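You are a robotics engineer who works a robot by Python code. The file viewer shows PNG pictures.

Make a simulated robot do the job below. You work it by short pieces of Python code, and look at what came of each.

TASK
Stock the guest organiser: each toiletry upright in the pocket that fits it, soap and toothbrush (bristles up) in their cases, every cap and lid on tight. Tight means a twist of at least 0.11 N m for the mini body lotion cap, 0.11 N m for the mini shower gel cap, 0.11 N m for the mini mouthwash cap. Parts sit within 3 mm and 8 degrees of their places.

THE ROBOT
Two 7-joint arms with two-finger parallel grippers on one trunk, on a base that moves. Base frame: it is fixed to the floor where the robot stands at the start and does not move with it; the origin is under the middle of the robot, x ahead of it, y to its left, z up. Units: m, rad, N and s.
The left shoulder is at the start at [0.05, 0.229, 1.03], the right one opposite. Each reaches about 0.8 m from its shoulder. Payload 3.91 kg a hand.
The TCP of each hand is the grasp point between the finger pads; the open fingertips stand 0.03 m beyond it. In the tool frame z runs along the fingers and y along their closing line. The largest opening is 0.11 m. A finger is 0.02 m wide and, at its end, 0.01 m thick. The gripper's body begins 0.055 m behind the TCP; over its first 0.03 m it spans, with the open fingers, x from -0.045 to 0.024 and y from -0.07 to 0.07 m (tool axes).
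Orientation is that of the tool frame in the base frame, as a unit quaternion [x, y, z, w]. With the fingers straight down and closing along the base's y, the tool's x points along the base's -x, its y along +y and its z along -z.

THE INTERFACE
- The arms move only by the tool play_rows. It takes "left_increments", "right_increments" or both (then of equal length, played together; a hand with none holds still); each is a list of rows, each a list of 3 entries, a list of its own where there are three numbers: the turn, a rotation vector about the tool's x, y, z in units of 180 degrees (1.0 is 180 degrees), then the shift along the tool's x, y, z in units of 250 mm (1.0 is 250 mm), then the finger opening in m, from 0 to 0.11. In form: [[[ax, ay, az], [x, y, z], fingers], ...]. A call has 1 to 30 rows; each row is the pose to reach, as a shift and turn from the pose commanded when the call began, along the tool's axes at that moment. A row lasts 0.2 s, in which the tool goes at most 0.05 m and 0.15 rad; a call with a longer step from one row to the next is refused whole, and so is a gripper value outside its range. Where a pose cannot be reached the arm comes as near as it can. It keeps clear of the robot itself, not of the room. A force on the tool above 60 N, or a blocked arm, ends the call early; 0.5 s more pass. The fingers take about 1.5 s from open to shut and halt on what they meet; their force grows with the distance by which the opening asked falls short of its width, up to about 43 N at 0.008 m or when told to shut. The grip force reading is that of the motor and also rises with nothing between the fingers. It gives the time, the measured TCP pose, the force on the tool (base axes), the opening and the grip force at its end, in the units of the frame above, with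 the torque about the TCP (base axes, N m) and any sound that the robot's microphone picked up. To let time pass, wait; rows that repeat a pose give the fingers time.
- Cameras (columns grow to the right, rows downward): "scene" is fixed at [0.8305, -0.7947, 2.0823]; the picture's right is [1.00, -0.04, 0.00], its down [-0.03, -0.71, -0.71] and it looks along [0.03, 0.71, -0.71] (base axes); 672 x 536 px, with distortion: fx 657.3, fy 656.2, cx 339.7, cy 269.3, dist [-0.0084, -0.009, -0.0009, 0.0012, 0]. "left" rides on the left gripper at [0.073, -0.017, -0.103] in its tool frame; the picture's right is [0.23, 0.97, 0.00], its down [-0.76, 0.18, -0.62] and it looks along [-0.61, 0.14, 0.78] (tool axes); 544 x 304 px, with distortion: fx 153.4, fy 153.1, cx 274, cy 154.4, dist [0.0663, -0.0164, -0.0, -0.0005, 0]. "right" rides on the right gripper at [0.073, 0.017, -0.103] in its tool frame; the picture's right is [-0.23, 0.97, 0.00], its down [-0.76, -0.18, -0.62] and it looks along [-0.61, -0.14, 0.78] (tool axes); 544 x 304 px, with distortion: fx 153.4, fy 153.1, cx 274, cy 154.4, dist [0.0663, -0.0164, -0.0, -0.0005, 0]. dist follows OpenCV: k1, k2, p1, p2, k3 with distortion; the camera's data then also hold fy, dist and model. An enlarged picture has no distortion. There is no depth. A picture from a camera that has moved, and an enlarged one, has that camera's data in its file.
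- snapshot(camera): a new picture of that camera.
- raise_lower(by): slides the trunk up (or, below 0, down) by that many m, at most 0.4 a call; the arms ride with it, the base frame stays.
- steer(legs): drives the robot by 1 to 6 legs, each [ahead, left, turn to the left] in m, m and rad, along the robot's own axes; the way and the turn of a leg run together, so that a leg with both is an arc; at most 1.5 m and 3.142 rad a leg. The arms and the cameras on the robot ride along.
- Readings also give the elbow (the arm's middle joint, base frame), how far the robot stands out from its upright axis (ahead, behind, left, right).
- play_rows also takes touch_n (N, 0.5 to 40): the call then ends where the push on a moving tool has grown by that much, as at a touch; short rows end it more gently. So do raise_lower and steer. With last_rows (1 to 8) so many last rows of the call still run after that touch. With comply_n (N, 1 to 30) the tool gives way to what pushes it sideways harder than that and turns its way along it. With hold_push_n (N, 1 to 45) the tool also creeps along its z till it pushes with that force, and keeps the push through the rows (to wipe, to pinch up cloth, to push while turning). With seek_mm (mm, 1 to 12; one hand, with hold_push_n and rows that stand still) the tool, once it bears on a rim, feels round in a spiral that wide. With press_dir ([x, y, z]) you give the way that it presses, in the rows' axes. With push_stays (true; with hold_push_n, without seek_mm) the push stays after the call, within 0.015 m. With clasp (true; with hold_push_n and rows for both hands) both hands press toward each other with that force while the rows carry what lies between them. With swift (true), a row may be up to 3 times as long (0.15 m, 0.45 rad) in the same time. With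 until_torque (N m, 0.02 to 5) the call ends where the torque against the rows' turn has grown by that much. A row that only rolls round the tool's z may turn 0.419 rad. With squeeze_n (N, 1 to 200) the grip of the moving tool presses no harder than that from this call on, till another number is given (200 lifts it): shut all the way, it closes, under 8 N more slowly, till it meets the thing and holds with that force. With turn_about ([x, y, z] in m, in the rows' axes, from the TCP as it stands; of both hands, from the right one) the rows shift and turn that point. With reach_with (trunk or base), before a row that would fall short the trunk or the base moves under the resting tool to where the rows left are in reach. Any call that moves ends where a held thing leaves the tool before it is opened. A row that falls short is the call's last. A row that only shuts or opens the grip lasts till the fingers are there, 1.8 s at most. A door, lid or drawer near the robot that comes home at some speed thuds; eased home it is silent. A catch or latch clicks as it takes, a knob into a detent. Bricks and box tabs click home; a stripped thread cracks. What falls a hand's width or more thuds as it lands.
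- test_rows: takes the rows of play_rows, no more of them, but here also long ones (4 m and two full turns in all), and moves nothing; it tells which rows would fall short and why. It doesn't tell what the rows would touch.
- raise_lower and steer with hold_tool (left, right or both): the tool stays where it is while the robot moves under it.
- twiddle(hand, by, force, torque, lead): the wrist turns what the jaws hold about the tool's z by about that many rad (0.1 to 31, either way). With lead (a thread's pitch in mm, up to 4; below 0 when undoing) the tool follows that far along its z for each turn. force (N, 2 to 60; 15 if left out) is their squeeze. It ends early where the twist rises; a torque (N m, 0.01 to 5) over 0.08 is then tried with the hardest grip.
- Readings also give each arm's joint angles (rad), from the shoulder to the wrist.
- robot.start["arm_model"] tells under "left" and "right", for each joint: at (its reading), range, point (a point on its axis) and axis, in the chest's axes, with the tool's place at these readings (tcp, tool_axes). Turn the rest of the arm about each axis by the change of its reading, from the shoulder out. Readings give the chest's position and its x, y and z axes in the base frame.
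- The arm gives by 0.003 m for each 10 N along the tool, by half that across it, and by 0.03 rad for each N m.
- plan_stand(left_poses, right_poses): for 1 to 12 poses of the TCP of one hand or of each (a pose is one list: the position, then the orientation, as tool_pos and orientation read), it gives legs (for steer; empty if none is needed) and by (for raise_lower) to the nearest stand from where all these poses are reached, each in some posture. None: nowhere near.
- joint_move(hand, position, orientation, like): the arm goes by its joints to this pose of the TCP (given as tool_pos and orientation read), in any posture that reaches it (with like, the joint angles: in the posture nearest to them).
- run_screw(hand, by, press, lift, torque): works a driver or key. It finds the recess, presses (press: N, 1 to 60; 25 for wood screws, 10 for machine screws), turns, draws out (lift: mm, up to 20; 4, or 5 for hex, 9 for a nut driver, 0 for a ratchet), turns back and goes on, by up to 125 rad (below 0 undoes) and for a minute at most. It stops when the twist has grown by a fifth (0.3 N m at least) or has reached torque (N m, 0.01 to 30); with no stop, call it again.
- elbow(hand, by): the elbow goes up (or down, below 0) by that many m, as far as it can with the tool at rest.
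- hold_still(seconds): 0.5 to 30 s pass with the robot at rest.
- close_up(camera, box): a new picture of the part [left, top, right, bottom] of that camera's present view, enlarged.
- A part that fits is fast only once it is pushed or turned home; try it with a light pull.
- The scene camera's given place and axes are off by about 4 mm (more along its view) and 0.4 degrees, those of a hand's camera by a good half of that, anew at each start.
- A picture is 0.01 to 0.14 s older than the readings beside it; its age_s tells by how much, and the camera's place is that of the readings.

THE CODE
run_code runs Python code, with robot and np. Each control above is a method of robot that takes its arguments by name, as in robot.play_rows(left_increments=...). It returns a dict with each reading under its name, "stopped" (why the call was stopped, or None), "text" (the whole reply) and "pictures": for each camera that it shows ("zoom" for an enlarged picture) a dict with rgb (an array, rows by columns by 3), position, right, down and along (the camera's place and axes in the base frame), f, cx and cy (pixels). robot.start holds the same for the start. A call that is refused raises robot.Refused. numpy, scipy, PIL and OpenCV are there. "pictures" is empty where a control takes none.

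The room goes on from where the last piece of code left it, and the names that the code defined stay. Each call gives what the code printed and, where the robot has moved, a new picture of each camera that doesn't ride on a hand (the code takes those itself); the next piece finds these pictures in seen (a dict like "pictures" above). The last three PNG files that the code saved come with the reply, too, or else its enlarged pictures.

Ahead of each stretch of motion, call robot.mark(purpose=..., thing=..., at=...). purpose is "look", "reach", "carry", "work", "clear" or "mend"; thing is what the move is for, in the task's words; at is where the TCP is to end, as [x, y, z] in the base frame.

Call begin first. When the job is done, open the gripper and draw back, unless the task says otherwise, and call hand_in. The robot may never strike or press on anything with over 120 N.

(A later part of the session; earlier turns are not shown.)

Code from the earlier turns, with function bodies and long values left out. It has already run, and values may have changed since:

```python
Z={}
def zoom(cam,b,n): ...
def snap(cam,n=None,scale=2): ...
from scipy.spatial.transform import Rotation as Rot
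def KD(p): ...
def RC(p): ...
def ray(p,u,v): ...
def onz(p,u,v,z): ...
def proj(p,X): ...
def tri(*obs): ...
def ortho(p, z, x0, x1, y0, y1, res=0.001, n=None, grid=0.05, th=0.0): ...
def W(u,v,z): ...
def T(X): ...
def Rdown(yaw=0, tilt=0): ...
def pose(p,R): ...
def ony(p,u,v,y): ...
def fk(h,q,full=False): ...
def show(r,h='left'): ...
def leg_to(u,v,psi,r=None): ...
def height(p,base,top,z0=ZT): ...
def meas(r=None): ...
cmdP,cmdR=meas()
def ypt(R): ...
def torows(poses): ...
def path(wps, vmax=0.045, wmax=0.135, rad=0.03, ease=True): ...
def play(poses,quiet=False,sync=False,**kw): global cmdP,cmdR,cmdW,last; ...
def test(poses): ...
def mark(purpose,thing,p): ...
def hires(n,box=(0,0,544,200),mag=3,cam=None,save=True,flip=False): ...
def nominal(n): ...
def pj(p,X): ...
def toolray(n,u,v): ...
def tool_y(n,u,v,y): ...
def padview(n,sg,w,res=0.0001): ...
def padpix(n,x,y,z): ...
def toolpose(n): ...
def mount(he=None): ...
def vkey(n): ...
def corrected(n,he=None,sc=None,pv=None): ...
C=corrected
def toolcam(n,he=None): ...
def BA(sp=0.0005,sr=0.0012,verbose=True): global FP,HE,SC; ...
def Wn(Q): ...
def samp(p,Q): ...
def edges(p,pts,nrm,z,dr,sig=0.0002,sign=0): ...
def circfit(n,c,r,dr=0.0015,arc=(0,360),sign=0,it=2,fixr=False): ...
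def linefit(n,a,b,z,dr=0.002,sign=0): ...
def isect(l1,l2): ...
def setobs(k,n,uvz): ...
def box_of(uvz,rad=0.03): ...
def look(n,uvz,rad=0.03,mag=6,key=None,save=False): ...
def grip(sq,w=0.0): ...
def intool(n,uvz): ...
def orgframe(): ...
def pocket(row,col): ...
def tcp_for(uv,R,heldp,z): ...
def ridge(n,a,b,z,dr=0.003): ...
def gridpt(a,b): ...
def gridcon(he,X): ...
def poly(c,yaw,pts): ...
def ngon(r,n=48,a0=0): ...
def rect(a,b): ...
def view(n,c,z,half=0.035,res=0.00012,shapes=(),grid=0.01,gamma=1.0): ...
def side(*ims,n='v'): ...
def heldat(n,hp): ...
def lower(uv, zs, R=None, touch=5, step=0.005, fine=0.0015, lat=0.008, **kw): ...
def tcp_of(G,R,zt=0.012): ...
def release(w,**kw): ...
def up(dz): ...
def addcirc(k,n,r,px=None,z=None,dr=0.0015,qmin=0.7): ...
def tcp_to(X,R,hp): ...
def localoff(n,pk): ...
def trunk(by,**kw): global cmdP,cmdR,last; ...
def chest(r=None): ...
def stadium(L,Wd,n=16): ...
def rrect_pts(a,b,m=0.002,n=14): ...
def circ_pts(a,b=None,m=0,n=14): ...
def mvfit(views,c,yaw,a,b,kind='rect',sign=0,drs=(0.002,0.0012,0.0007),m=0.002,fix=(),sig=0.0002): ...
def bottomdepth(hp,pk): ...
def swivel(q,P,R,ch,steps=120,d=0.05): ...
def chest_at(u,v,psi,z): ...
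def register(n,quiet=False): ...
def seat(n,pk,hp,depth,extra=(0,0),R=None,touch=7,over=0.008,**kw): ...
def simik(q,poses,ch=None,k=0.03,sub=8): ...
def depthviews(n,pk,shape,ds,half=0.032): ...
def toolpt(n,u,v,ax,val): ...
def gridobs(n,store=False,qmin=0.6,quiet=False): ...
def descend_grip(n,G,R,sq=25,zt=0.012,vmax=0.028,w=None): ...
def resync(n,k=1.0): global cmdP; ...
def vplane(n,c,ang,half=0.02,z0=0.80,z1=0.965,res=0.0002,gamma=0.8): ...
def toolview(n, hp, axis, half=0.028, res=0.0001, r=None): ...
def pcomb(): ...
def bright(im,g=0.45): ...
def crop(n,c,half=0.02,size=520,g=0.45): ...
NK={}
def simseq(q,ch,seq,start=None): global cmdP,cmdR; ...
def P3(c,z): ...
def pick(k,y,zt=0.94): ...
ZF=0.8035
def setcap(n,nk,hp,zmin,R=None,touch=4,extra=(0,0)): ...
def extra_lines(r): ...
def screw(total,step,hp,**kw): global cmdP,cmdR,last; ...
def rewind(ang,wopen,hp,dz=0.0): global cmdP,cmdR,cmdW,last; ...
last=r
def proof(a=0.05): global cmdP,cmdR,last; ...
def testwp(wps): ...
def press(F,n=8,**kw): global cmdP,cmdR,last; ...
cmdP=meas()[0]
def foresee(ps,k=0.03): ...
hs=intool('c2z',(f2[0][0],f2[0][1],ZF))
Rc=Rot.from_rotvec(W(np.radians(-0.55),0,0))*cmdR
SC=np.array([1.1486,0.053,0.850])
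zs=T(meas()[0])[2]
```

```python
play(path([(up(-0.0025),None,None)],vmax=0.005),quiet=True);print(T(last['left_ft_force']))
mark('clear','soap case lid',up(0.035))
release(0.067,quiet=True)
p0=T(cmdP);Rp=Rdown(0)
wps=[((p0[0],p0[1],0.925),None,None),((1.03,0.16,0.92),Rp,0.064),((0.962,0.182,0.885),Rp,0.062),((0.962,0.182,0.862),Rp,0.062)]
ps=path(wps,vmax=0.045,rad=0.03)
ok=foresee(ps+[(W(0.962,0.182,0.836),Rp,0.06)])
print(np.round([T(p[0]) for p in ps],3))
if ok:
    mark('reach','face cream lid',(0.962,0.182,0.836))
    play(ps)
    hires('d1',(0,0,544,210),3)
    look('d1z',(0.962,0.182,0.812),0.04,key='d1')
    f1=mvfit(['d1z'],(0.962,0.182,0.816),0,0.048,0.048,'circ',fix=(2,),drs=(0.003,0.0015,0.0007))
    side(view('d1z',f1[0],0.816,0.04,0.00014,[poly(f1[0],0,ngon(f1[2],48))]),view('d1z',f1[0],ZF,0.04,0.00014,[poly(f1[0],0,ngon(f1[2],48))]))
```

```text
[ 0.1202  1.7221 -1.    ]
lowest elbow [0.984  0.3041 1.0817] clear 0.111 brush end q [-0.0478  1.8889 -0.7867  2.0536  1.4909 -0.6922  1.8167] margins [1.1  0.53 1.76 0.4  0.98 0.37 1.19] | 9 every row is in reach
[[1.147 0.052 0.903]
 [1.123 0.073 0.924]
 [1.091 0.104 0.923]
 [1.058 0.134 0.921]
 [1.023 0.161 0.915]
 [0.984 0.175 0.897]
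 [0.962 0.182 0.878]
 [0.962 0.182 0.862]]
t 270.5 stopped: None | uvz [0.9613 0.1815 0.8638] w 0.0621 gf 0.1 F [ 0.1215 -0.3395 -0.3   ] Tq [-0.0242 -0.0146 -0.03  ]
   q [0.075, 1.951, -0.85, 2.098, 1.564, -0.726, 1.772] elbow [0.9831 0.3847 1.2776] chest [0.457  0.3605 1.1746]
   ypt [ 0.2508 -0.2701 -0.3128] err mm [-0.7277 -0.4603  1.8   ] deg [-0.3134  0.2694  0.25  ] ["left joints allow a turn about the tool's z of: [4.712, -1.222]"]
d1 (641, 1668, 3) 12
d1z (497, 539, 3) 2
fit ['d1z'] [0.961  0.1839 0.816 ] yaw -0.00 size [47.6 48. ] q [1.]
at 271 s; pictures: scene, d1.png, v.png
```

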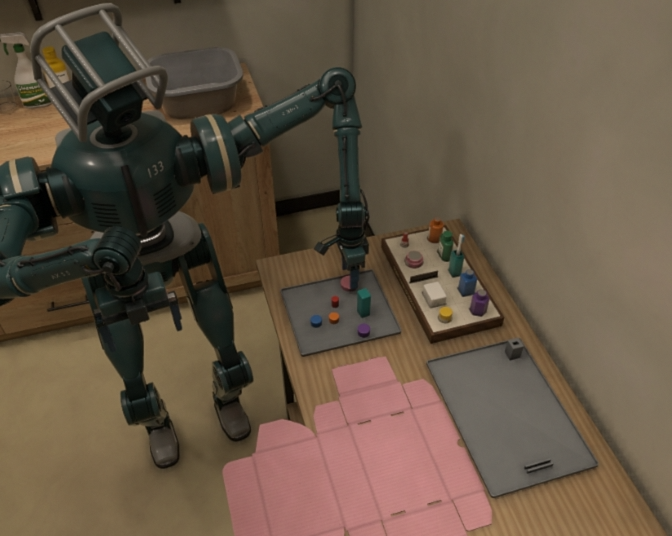

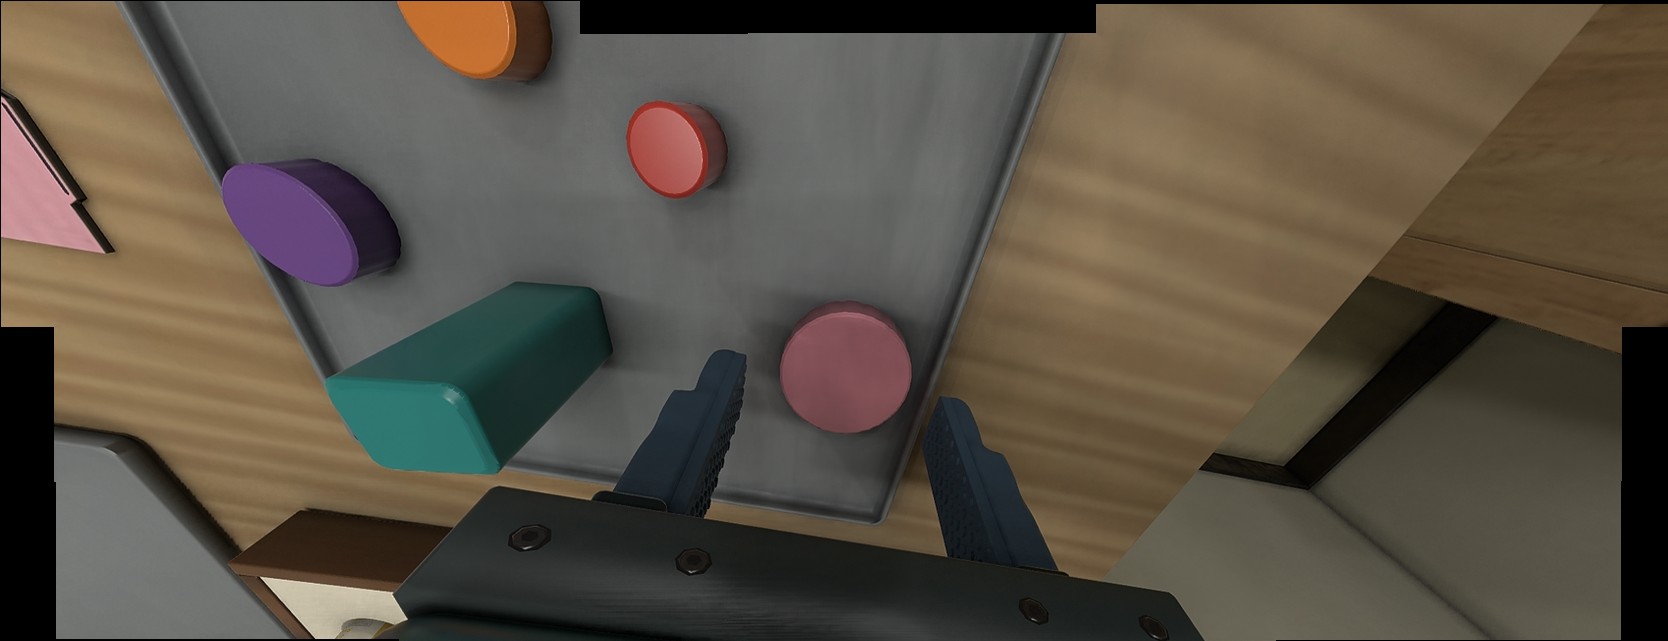

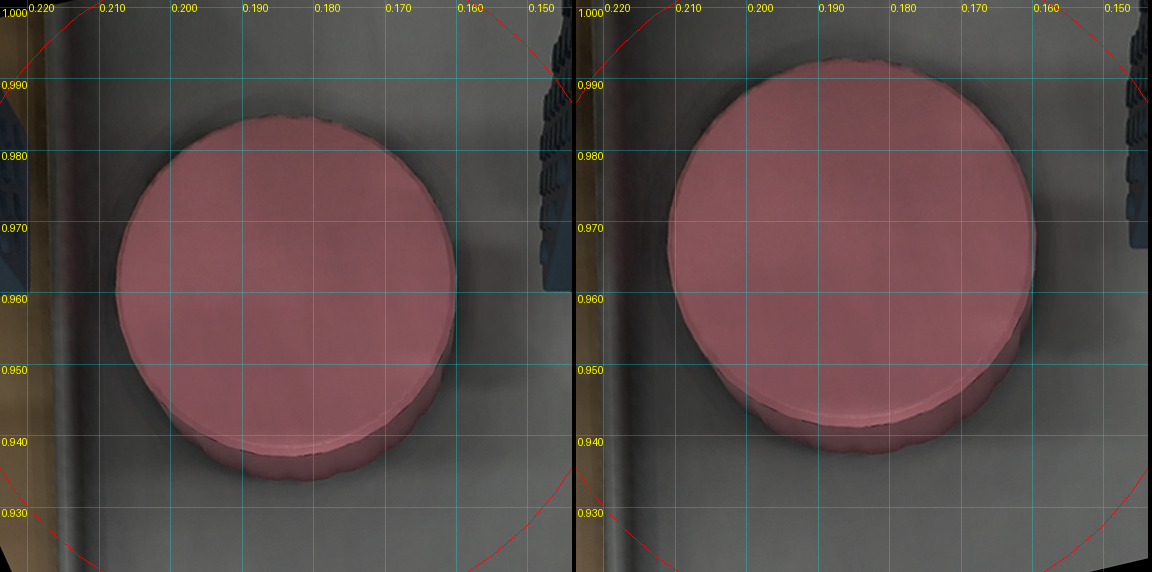

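```python
Rg=Rdown(-62)
print('resync',resync('d1z',0.6))
G=(0.961,0.1839,0.8068)
ps=path([((0.961,0.1839,0.845),Rdown(-55),0.06),(tcp_of(G,Rg,0.03),Rg,0.059)],vmax=0.02,wmax=0.145)
if foresee(ps):
    play(ps,quiet=True);print(T(last['left_ft_force']))
    grip(35)
    hires('d2',(0,0,544,210),3)
    look('d2z',(0.961,0.184,0.812),0.035,key='d2')
    f2=mvfit(['d2z'],(0.961,0.184,0.816),0,0.0476,0.0476,'circ',fix=(2,),drs=(0.002,0.0012,0.0007))
    side(view('d2z',f2[0],0.816,0.035,0.00014,[poly(f2[0],0,ngon(f2[2]/2,48))]),view('d2z',f2[0],ZF,0.035,0.00014,[poly(f2[0],0,ngon(f2[2]/2,48))]))
    hp=intool('d2z',(f2[0][0],f2[0][1],ZF));print(hp,ypt(C('d2z')['tr']))
```

```text
resync [-0.5961 -0.0181  1.7883]
lowest elbow [0.9892 0.3787 1.254 ] clear 0.127 teallid end q [ 0.0362  1.8769 -0.852   2.0643  1.4742 -0.7179  0.7342] margins [1.19 0.62 1.71 0.42 1.31 1.28 1.31] | 9 every row is in reach
[-0.3158  0.8002  0.1   ]
t 273.6 stopped: None | uvz [0.962  0.1826 0.8376] w 0.0465 gf 33.8 F [ 0.0731 -0.5335  0.1   ] Tq [0. 0. 0.]
   q [0.037, 1.876, -0.852, 2.053, 1.497, -0.714, 0.709] elbow [0.9887 0.3784 1.2558] chest [0.4568 0.3605 1.1746]
   ypt [-62.0528  -0.0694  -0.4075] err mm [ 0.9507 -1.2927  0.8   ] deg [-0.1298  0.3924 -0.053 ] ["left joints allow a turn about the tool's z of: [3.665, -2.269]"]
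d2 (641, 1668, 3) 12
d2z (564, 610, 3) 6
fit ['d2z'] [0.9612 0.184  0.816 ] yaw 0.00 size [47.59 47.6 ] q [0.95]
[0.0008 0.0001 0.0341] [-62.026   -0.0905  -0.4724]
at 274 s; pictures: scene, d2.png, v.png
```

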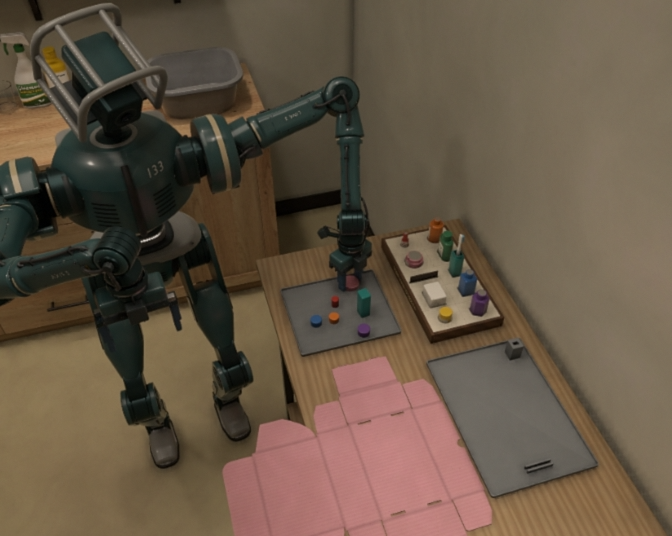

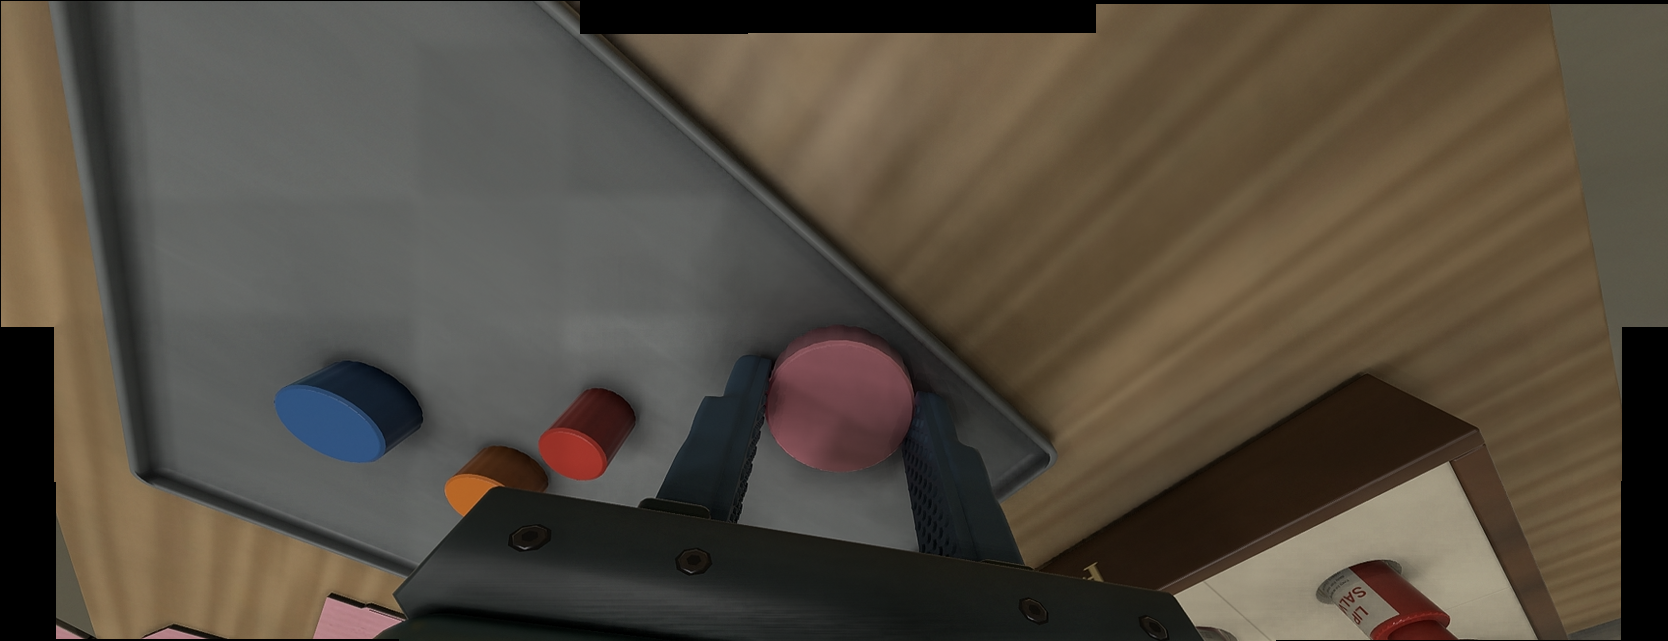

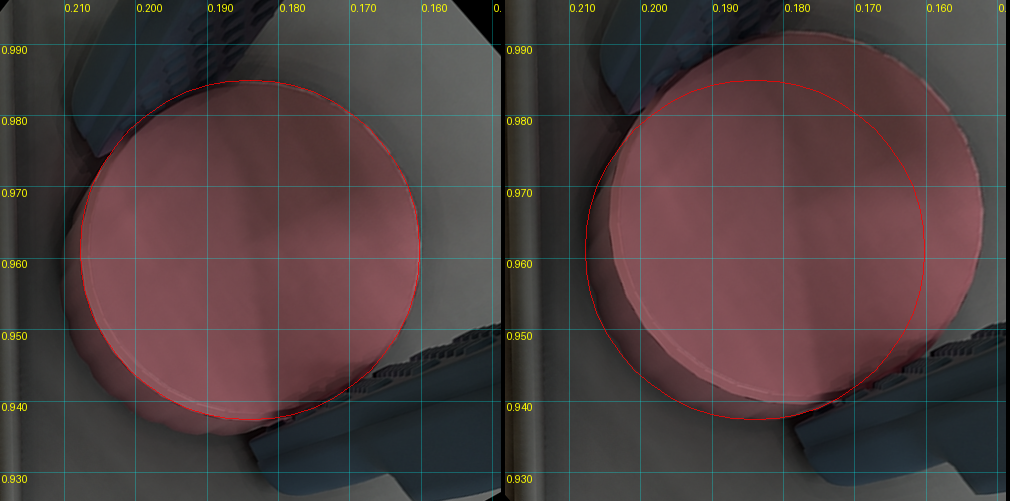

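```python
def carrycap(name,key,hp,Rt,via,gap=0.011,vn='x',d=0.04,dn=None):
    nk=NK[key][0];hov=tcp_to((nk[0],nk[1],nk[2]+gap),Rt,hp)
    ps=path(via+[(hov,Rt,None)],vmax=0.045,rad=0.035)
    ok=foresee(ps+[(W(hov[0],hov[1],hov[2]-gap-0.025),Rt,0)])
    print(np.round([T(p[0]) for p in ps],3))
    if not ok: return
    mark('carry',name,(hov[0],hov[1],hov[2]-gap-0.005))
    play(ps)
    lineup(key,hp,vn,d)
def lineup(key,hp,vn,d):
    nk=NK[key][0]
    hires(vn,(0,0,544,210),3);register(vn)
    look(vn+'z',tuple(nk),max(0.03,d*0.8),key=vn)
    b=heldat(vn+'z',hp);print('cap bottom',b,'neck',nk,ypt(C(vn+'z')['tr']))
    h=max(0.02,d*0.7)
    side(view(vn+'z',nk,nk[2],h,h/280,[poly(nk,0,ngon(NK[key][2]/2,48))],gamma=0.8),view(vn+'z',nk,b[2],h,h/280,[poly(b,0,ngon(d/2,48))],gamma=0.8))
p0=T(cmdP);Rt=Rdown(-25)
carrycap('face cream lid','pink',hp,Rt,[((p0[0]+0.005,p0[1],0.895),None,None),((1.10,0.19,0.915),Rt,None)],vn='d3',d=0.0476)
```

```text
lowest elbow [0.9939 0.3856 1.2285] clear 0.085 brush end q [ 0.1585  1.7907 -0.8848  1.3869  1.9937 -0.933   0.5435] margins [1.22 0.51 1.65 0.42 0.82 1.03 2.32] | 10 every row is in reach
[[0.963 0.184 0.86 ]
 [0.976 0.184 0.892]
 [0.998 0.185 0.9  ]
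 [1.024 0.187 0.904]
 [1.05  0.188 0.908]
 [1.076 0.189 0.911]
 [1.103 0.19  0.912]
 [1.132 0.191 0.906]
 [1.146 0.192 0.902]]
t 275.8 stopped: None | uvz [1.1476 0.1907 0.9026] w 0.0465 gf 33.2 F [ 0.9217 -0.0237 -0.5   ] Tq [ 0.    0.   -0.01]
   q [0.164, 1.868, -0.864, 1.408, 2.059, -0.981, 0.51] elbow [0.9862 0.3894 1.2531] chest [0.4569 0.3606 1.1746]
   ypt [-25.2497  -0.2057  -0.2506] err mm [ 1.6278 -0.9224  0.1548] deg [-0.1396  0.2926 -0.2501] ["left joints allow a turn about the tool's z of: [3.491, -2.793]"]
d3 (641, 1668, 3) 12
reg d3 6 [ 0.2646 -0.3703  0.5408] [ 0.0539  0.0149 -0.0179] rms px 0.24
d3z (488, 539, 3) 2
cap bottom [1.1476 0.1911 0.869 ] neck [1.1454 0.1921 0.8573] [-25.1974  -0.2824  -0.2561]
at 276 s; pictures: scene, d3.png, v.png
```

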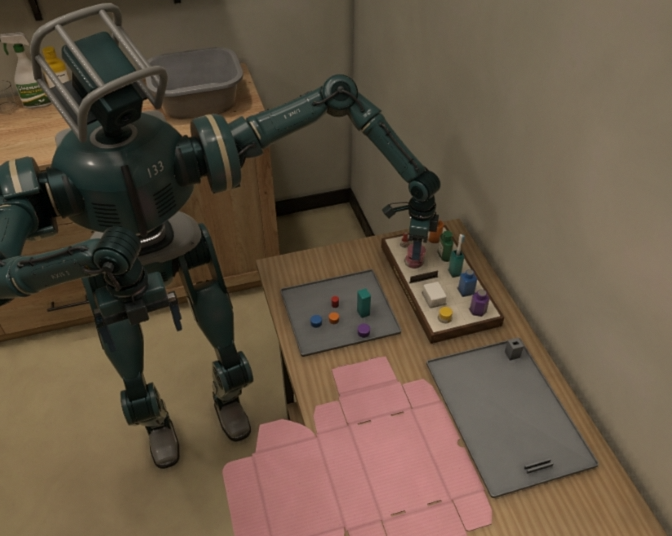

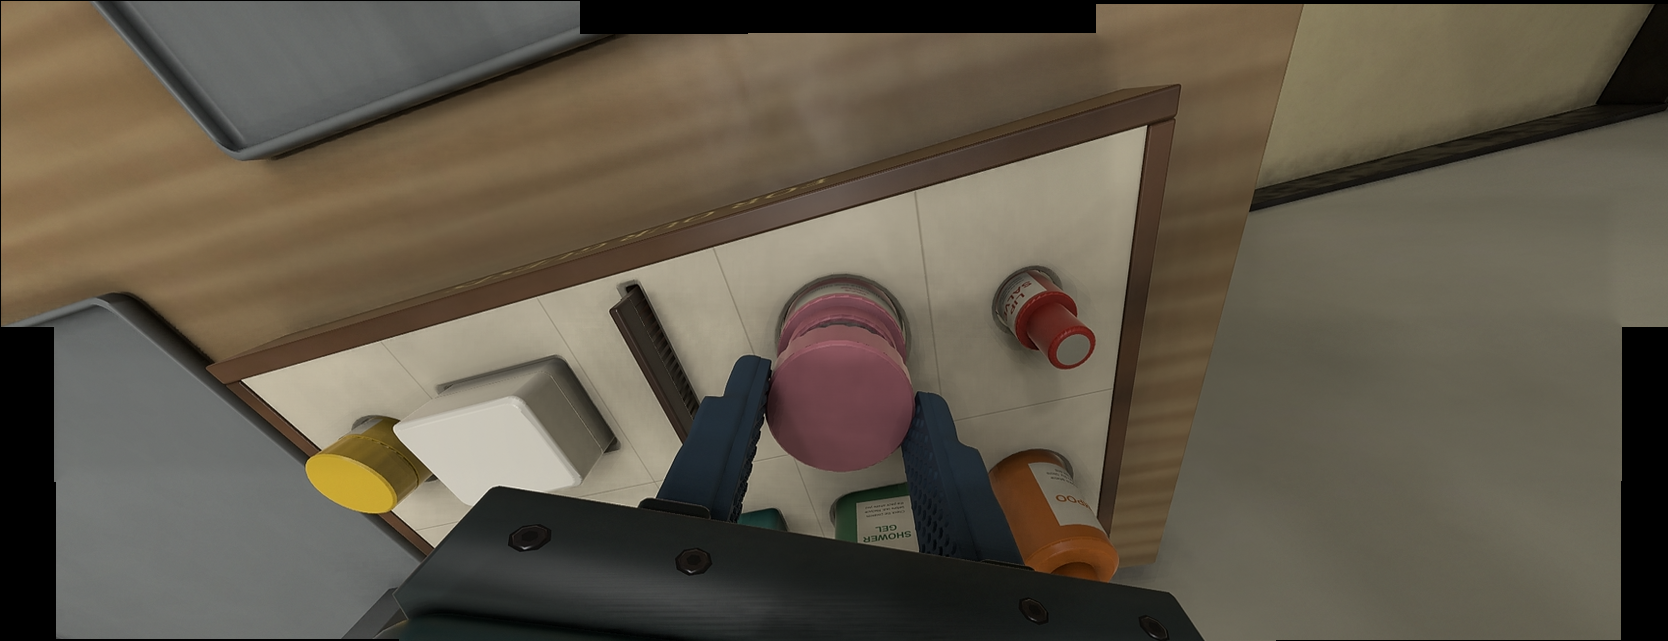

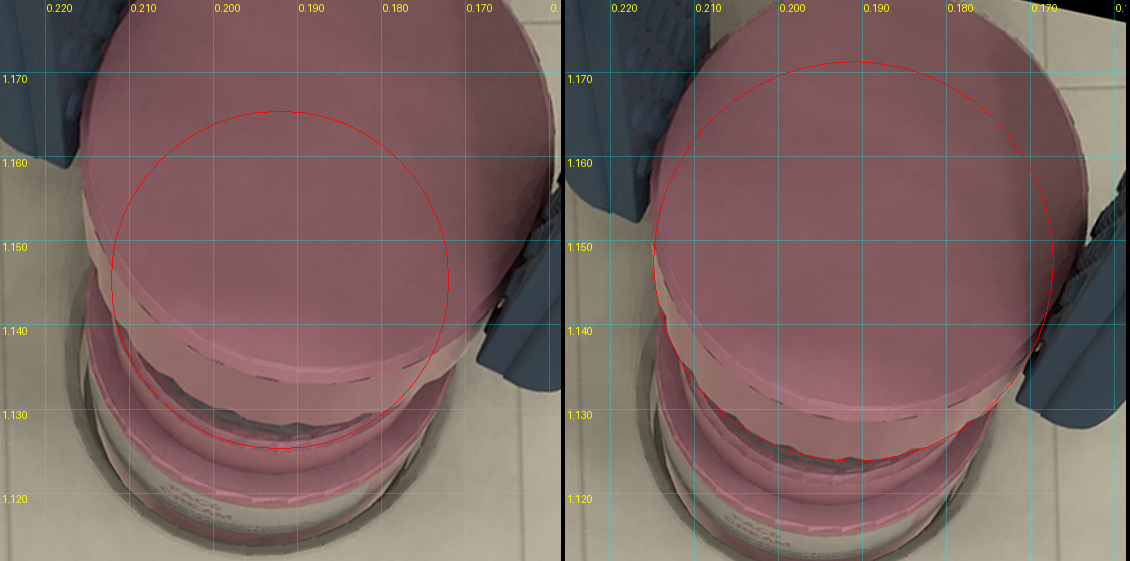

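```python
nk=NK['pink'][0]
setcap('d3z',nk,hp,0.846,touch=4)
print(ypt(meas()[1]))
look('d4',tuple(nk),0.036,save=True);0
```

```text
corr [-2.2186  0.9864] gap 11.6996792311026
[]
stopped bottom at [1.1446 0.1925 0.8496] depth 7.7 F [0.412  0.4126 0.4   ] w 0.0465
[-24.7827  -0.0818  -0.3529]
d4 (474, 539, 3) 2
at 279 s; pictures: scene, d4.png
```

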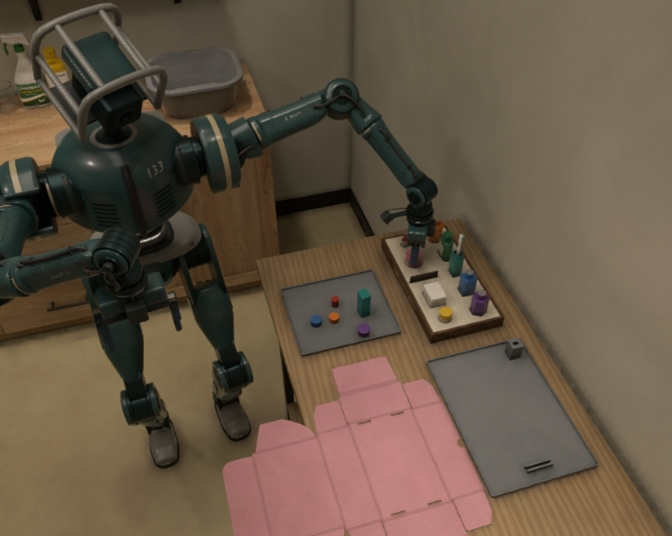

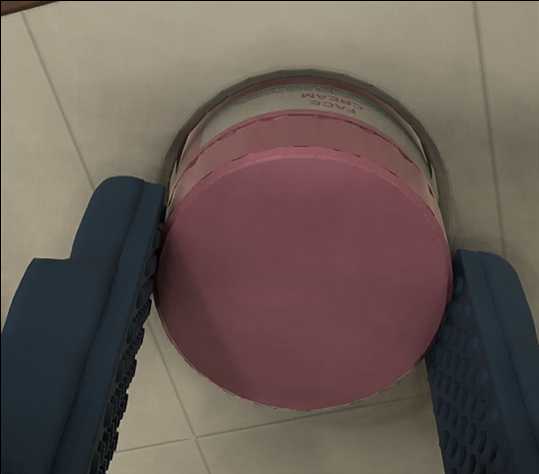

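```python
mark('work','face cream lid',tuple(T(cmdP)-[0,0,0.003]))
press(22)
bottomdepth(hp,nk)
look('d5',tuple(nk),0.036,save=True);0
```

```text
t 280.6 stopped: None | uvz [1.145  0.1933 0.8823] w 0.0465 gf 33.5 F [-2.2572  2.5209 20.5   ] Tq [0.0703 0.034  0.02  ]
   q [0.15, 1.824, -0.878, 1.4, 2.026, -0.937, 0.536] elbow [0.9877 0.3876 1.2382] chest [0.4537 0.3615 1.175 ]
   ["left joints allow a turn about the tool's z of: [3.491, -2.793]", 'heard: snap']
   sank 1.4 mm
NO TOUCH bottom at [1.1445 0.1937 0.8482] depth 9.1 F [-2.2572  2.5209 20.5   ] w 0.0465
d5 (472, 538, 3) 2
at 281 s; pictures: scene, d5.png
```

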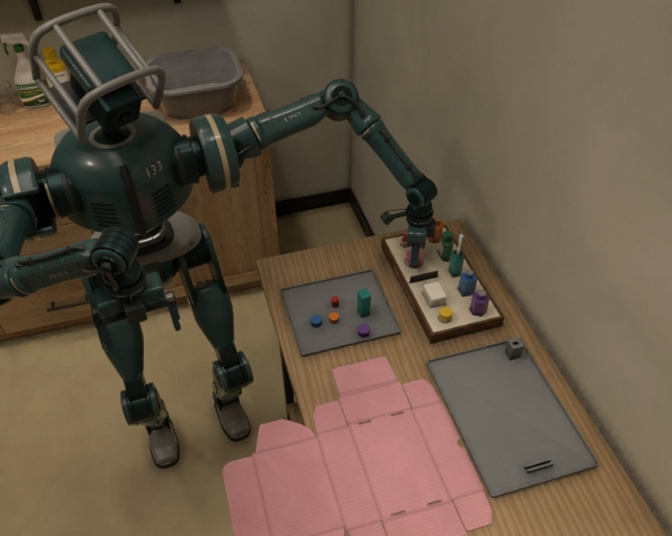

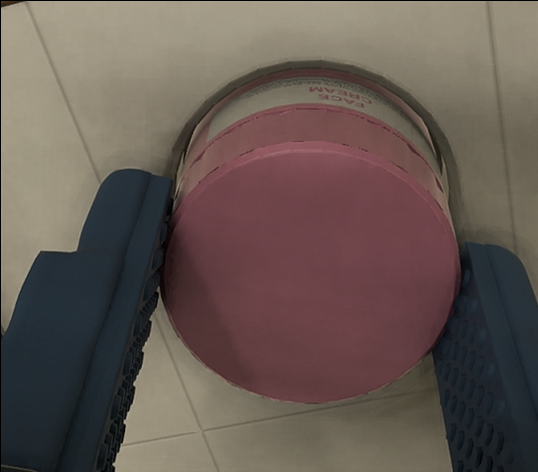

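```python
zs=T(meas()[0])[2]
play(path([(up(0.0155),None,None)],vmax=0.005),sync=True)
print('rose',(T(cmdP)[2]-zs)*1000)
look('d6',tuple(nk),0.036)
side(Z['d5']['rgb'],Z['d6']['rgb'])
```

```text
t 282.0 stopped: None | uvz [1.1431 0.1931 0.886 ] w 0.0465 gf 33.9 F [ 0.2669 -0.1696  0.5   ] Tq [ 0.0315  0.0024 -0.01  ]
   q [0.159, 1.841, -0.885, 1.415, 2.039, -0.944, 0.532] elbow [0.9919 0.388  1.2445] chest [0.4564 0.3614 1.1748]
   ypt [-24.7822  -0.3206  -0.2604] err mm [ -1.9159  -0.2437 -11.8   ] deg [ 0.1201  0.6863 -0.001 ] ["left joints allow a turn about the tool's z of: [3.491, -2.793]"]
rose 3.7000000000000366
d6 (461, 539, 3) 2
at 282 s; pictures: scene, v.png
```

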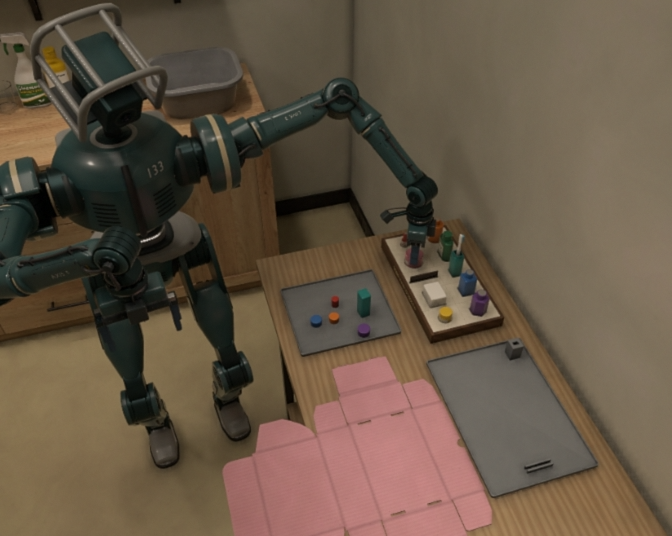

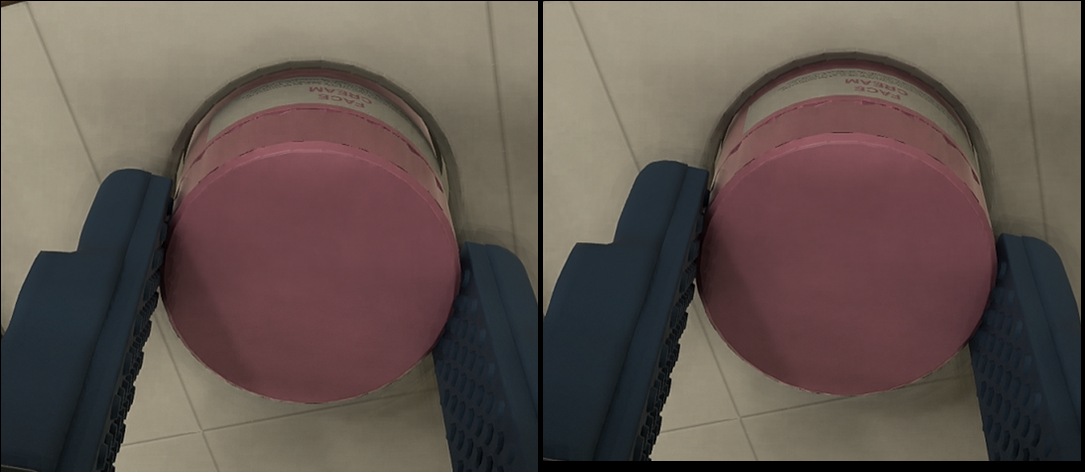

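```python
play(path([(tuple(T(cmdP)+[0.001,-0.0005,-0.0035]),None,None)],vmax=0.005),quiet=True);print(T(last['left_ft_force']),T(meas()[0]))
mark('clear','face cream lid',up(0.035))
release(0.058,quiet=True)
def hovercap(name,c,d,Rp,via,vn,hz=None):
    global f1
    hz=hz or c[2]+0.042
    ps=path(via+[((c[0],c[1],hz+0.02),Rp,d+0.014),((c[0],c[1],hz),Rp,d+0.014)],vmax=0.045,rad=0.03)
    ok=foresee(ps+[(W(c[0],c[1],0.836),Rp,d+0.012)])
    print(np.round([T(p[0]) for p in ps],3))
    if not ok: return
    mark('reach',name,(c[0],c[1],0.837))
    play(ps)
    hires(vn,(0,0,544,210),3)
    look(vn+'z',(c[0],c[1],c[2]-0.004),0.032,key=vn)
    f1=mvfit([vn+'z'],c,0,d,d,'circ',fix=(2,),drs=(0.003,0.0015,0.0007))
    side(view(vn+'z',f1[0],c[2],0.025,0.0001,[poly(f1[0],0,ngon(f1[2]/2,48))],gamma=0.8),view(vn+'z',f1[0],ZF,0.025,0.0001,[poly(f1[0],0,ngon(f1[2]/2,48))],gamma=0.8))
fr=mvfit(['d1','d2','c2'],(0.906,0.124,0.828),0,0.019,0.019,'circ',drs=(0.002,0.001,0.0006))
p0=T(cmdP);Rp=Rdown(-25)
hovercap('lip salve cap',(0.906,0.124,0.828),0.0195,Rp,[((p0[0],p0[1],0.92),None,None),((0.98,0.155,0.92),Rp,0.036)],'e1')
```

```text
[ 0.873   0.1946 -2.    ] [1.1461 0.1924 0.8825]
fit ['d1', 'd2', 'c2'] [0.9043 0.1241 0.8284] yaw 0.00 size [19.89 19.  ] q [0.98 1.   1.  ]
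lowest elbow [0.9992 0.3756 1.1615] clear 0.111 brush end q [-0.4037  1.5594 -0.1243  2.0805  1.2836 -1.1212  1.5608] margins [0.75 0.52 1.69 0.36 0.8  0.89 1.42] | 10 every row is in reach
[[1.144 0.193 0.904]
 [1.114 0.186 0.92 ]
 [1.075 0.177 0.92 ]
 [1.037 0.168 0.92 ]
 [0.998 0.159 0.92 ]
 [0.961 0.147 0.912]
 [0.927 0.133 0.898]
 [0.906 0.124 0.884]
 [0.906 0.124 0.87 ]]
t 285.5 stopped: None | uvz [0.9081 0.1257 0.8692] w 0.0333 gf 0.1 F [-0.6548 -0.1459  0.    ] Tq [-0.0145 -0.017   0.02  ]
   q [-0.304, 1.822, -0.286, 2.135, 1.452, -0.944, 1.59] elbow [0.9938 0.3512 1.2367] chest [0.4553 0.3621 1.175 ]
   ypt [-25.2494   0.3197   0.2618] err mm [ 2.0953  1.7471 -0.8   ] deg [ 0.1013 -0.4006 -0.2501] ["left joints allow a turn about the tool's z of: [4.538, -1.396]"]
e1 (641, 1668, 3) 12
e1z (405, 540, 3) 2
fit ['e1z'] [0.9054 0.1239 0.828 ] yaw 0.00 size [19.98 19.5 ] q [1.]
at 286 s; pictures: scene, e1.png, v.png
```

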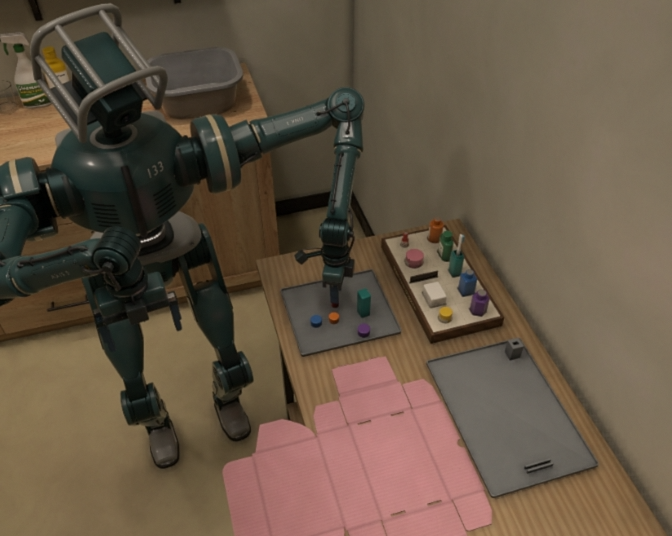

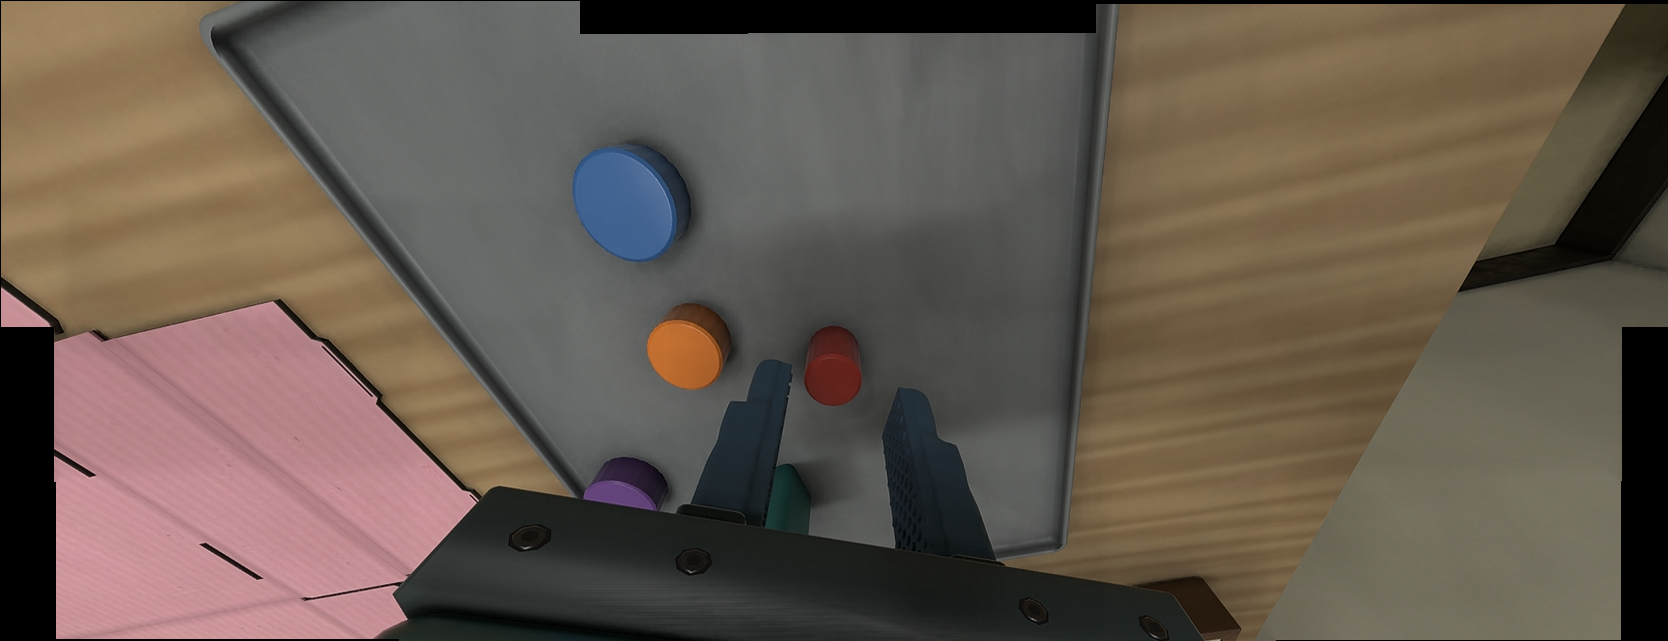

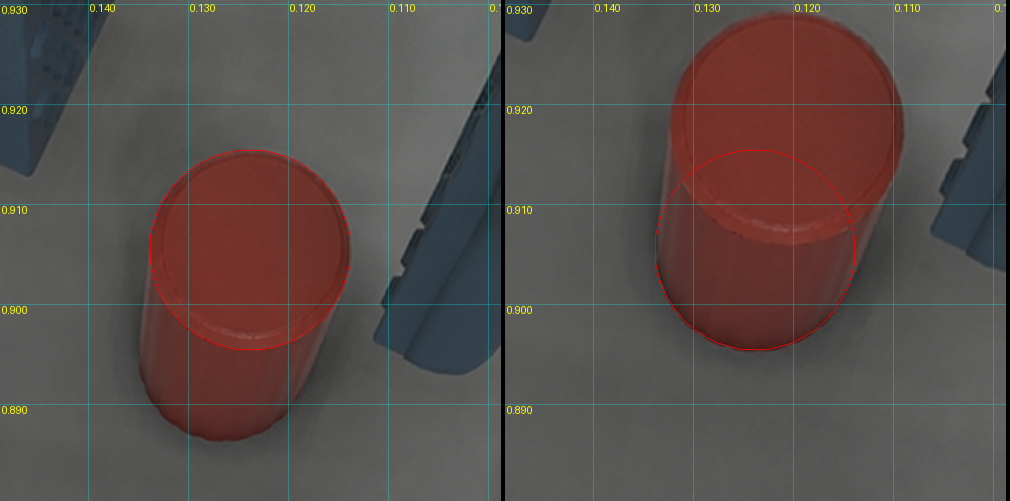

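```python
def pickcap(vn,vn2,R,zt_,sq=35):
    global f2,hp
    c=f1[0];d=f1[2]
    descend_grip(vn+'z',(c[0],c[1],zt_),R,sq=sq,zt=0.03,vmax=0.02,w=d+0.012)
    look(vn2,(c[0],c[1],c[2]-0.004),0.03)
    f2=mvfit([vn2],c,0,d,d,'circ',fix=(2,),drs=(0.002,0.0012,0.0007))
    side(view(vn2,f2[0],c[2],0.025,0.0001,[poly(f2[0],0,ngon(f2[2]/2,48))],gamma=0.8),view(vn2,f2[0],ZF,0.025,0.0001,[poly(f2[0],0,ngon(f2[2]/2,48))],gamma=0.8))
    hp=intool(vn2,(f2[0][0],f2[0][1],ZF));print('held',hp,ypt(C(vn2)['tr']))
pickcap('e1','e2',Rp,0.809)
print(mvfit(['d3','c4'],NK['red'][0],0,0.0096,0.0096,'circ',drs=(0.001,0.0006)))
```

```text
resync [ 1.9216  1.5578 -1.4101]
t 287.7 stopped: None | uvz [0.906  0.1245 0.839 ] w 0.019 gf 32.2 F [ 0.3639 -0.1938  0.    ] Tq [ 0.0049 -0.0218  0.04  ]
   q [-0.569, 1.682, -0.033, 2.084, 1.333, -1.002, 1.597] elbow [0.9992 0.3541 1.193 ] chest [0.4572 0.3604 1.1781]
   ypt [-25.2501   0.2281   0.0225] err mm [ 0.6163  0.6337 -0.    ] deg [-0.0765 -0.2161 -0.2501] ["left joints allow a turn about the tool's z of: [4.712, -1.92]"]
e2 (408, 539, 3) 2
fit ['e2'] [0.9048 0.1248 0.828 ] yaw 0.00 size [19.8  19.98] q [0.96]
held [0.0014 0.0001 0.0356] [-25.1353   0.1612   0.0664]
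fit ['d3', 'c4'] [1.1433 0.263  0.8779] yaw 0.00 size [9.6 9.6] q [1. 1.]
(array([1.1433, 0.263 , 0.8779]), np.float64(7.345681187467798e-09), np.float64(0.009602885627427919), np.float64(0.0096))
at 288 s; pictures: scene, v.png
```

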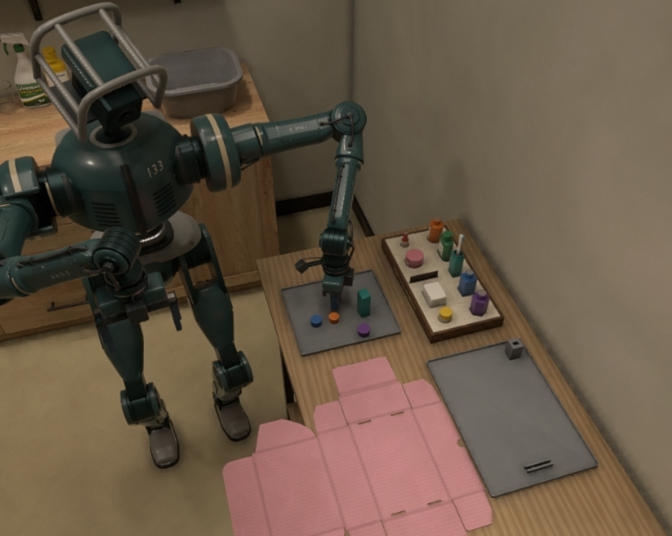

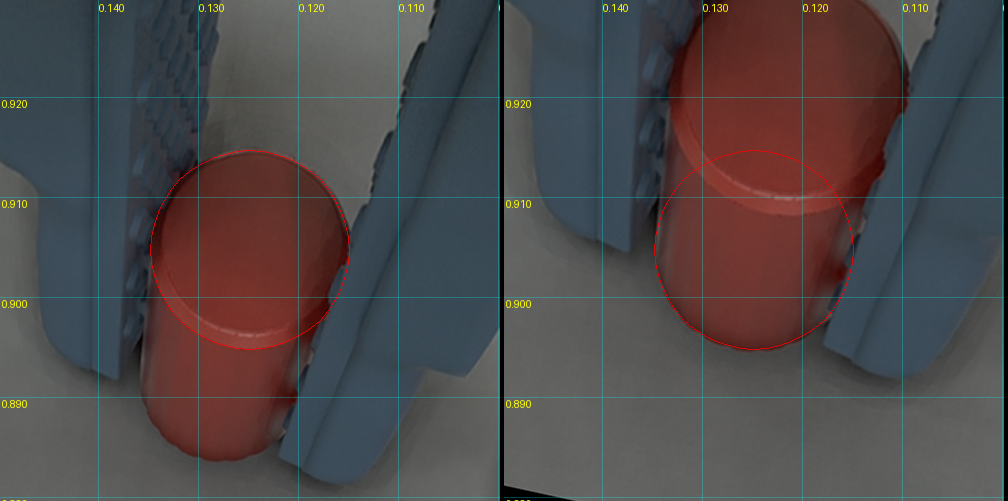

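```python
NK['red']=(np.array([1.1433,0.2631,0.8779]),0,0.0128,0.0128)
p0=T(cmdP);Rt=Rdown(-25)
carrycap('lip salve cap','red',hp,Rt,[((p0[0]+0.003,p0[1]+0.003,0.89),None,None),((1.09,0.24,0.937),Rt,None)],vn='e3',d=0.0198)
```

```text
lowest elbow [0.9992 0.3613 1.2137] clear 0.135 orange end q [ 0.3563  1.9626 -1.2375  1.5109  2.1481 -0.8208  0.3827] margins [0.9  0.43 1.33 0.37 0.69 0.99 1.42] | 10 every row is in reach
[[0.907 0.125 0.862]
 [0.926 0.138 0.894]
 [0.961 0.16  0.904]
 [0.996 0.182 0.913]
 [1.032 0.204 0.922]
 [1.067 0.226 0.931]
 [1.104 0.246 0.933]
 [1.131 0.257 0.928]
 [1.145 0.262 0.924]]
t 290.0 stopped: None | uvz [1.1438 0.2633 0.9233] w 0.019 gf 32.2 F [-0.1452 -0.5822 -0.4   ] Tq [-0.0194 -0.0364  0.01  ]
   q [0.377, 2.042, -1.204, 1.552, 2.164, -0.885, 0.379] elbow [0.9686 0.425  1.2956] chest [0.4572 0.3604 1.1778]
   ypt [-25.2501   0.2281   0.0225] err mm [-0.7319  0.9175 -1.1591] deg [-0.0765 -0.2161 -0.2501] ["left joints allow a turn about the tool's z of: [3.491, -2.967]"]
e3 (641, 1668, 3) 12
reg e3 6 [-0.4845 -1.0673  0.2016] [0.032  0.0178 0.0638] rms px 0.18
e3z (374, 539, 3) 2
cap bottom [1.1419 0.2627 0.8877] neck [1.1433 0.2631 0.8779] [-25.1077   0.0753   0.0702]
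at 290 s; pictures: scene, e3.png, v.png
```

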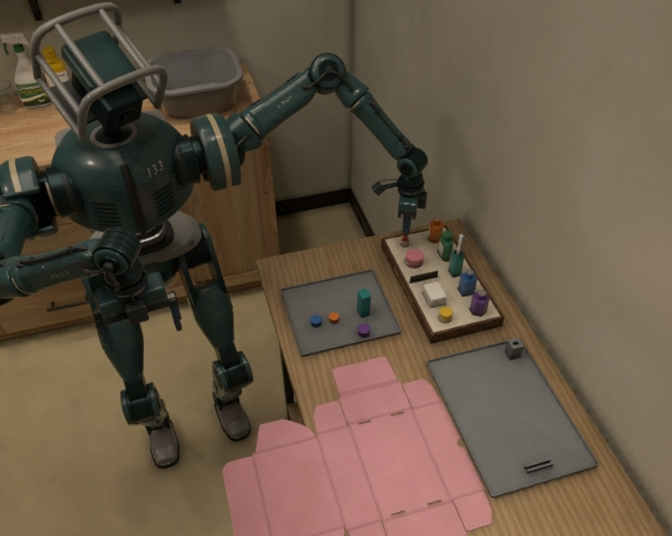

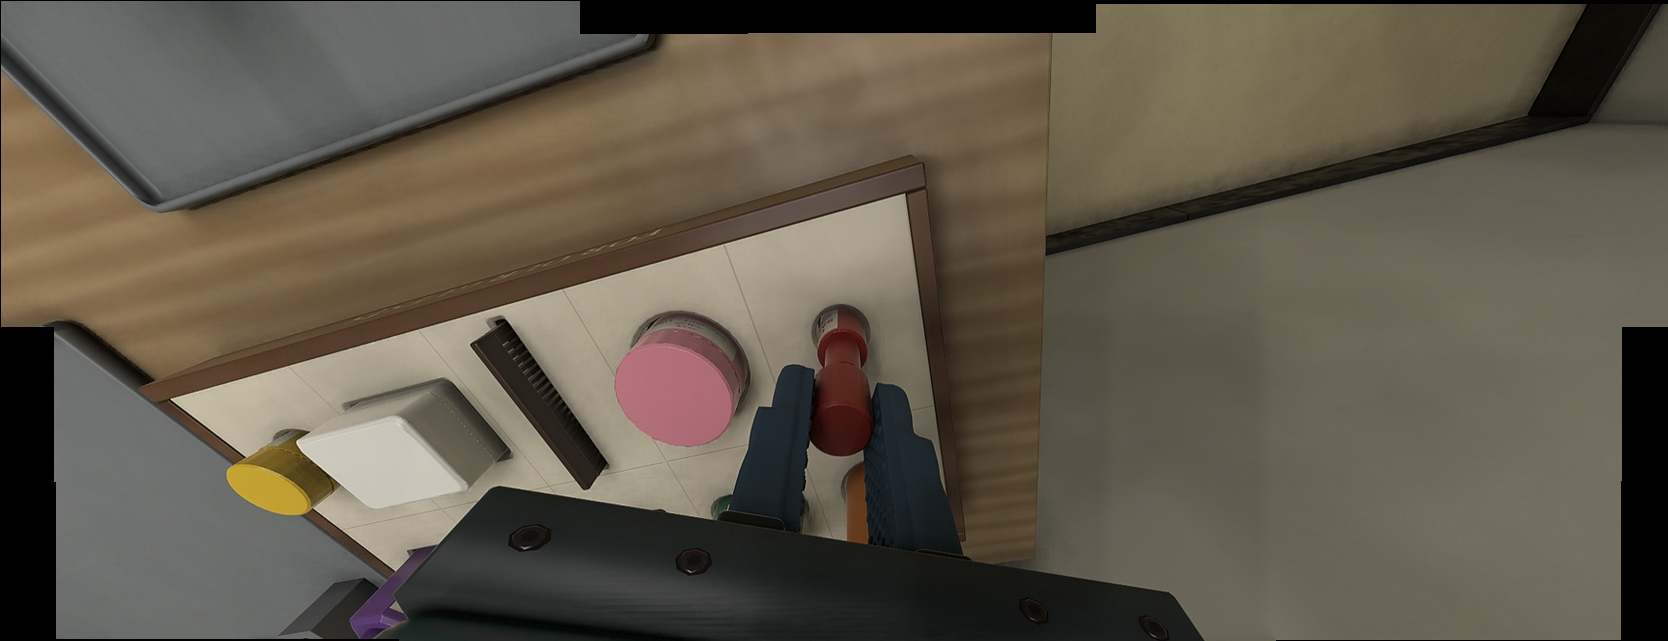

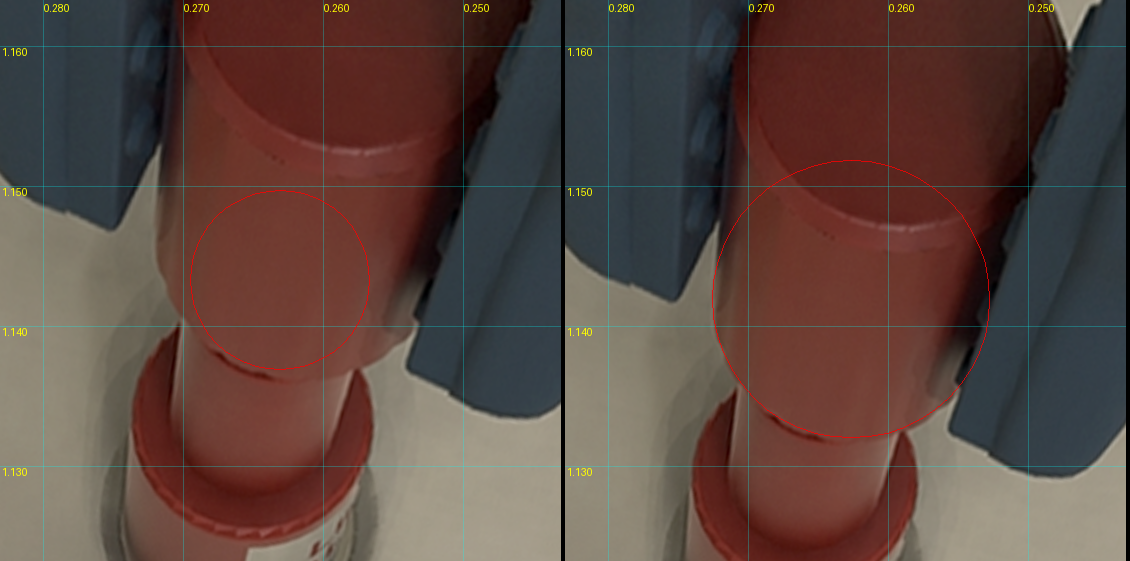

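```python
nk=NK['red'][0]
setcap('e3z',nk,hp,0.853,touch=4)
print(ypt(meas()[1]))
look('e4',(nk[0],nk[1],0.86),0.03,save=True);0
```

```text
corr [1.3803 0.4406] gap 9.815090747920973
[]
stopped bottom at [1.1457 0.262  0.8785] depth -0.6 F [ 0.8733 -0.2177  0.9   ] w 0.019
[-25.2501   0.2281   0.0225]
e4 (375, 539, 3) 2
at 292 s; pictures: scene, e4.png
```

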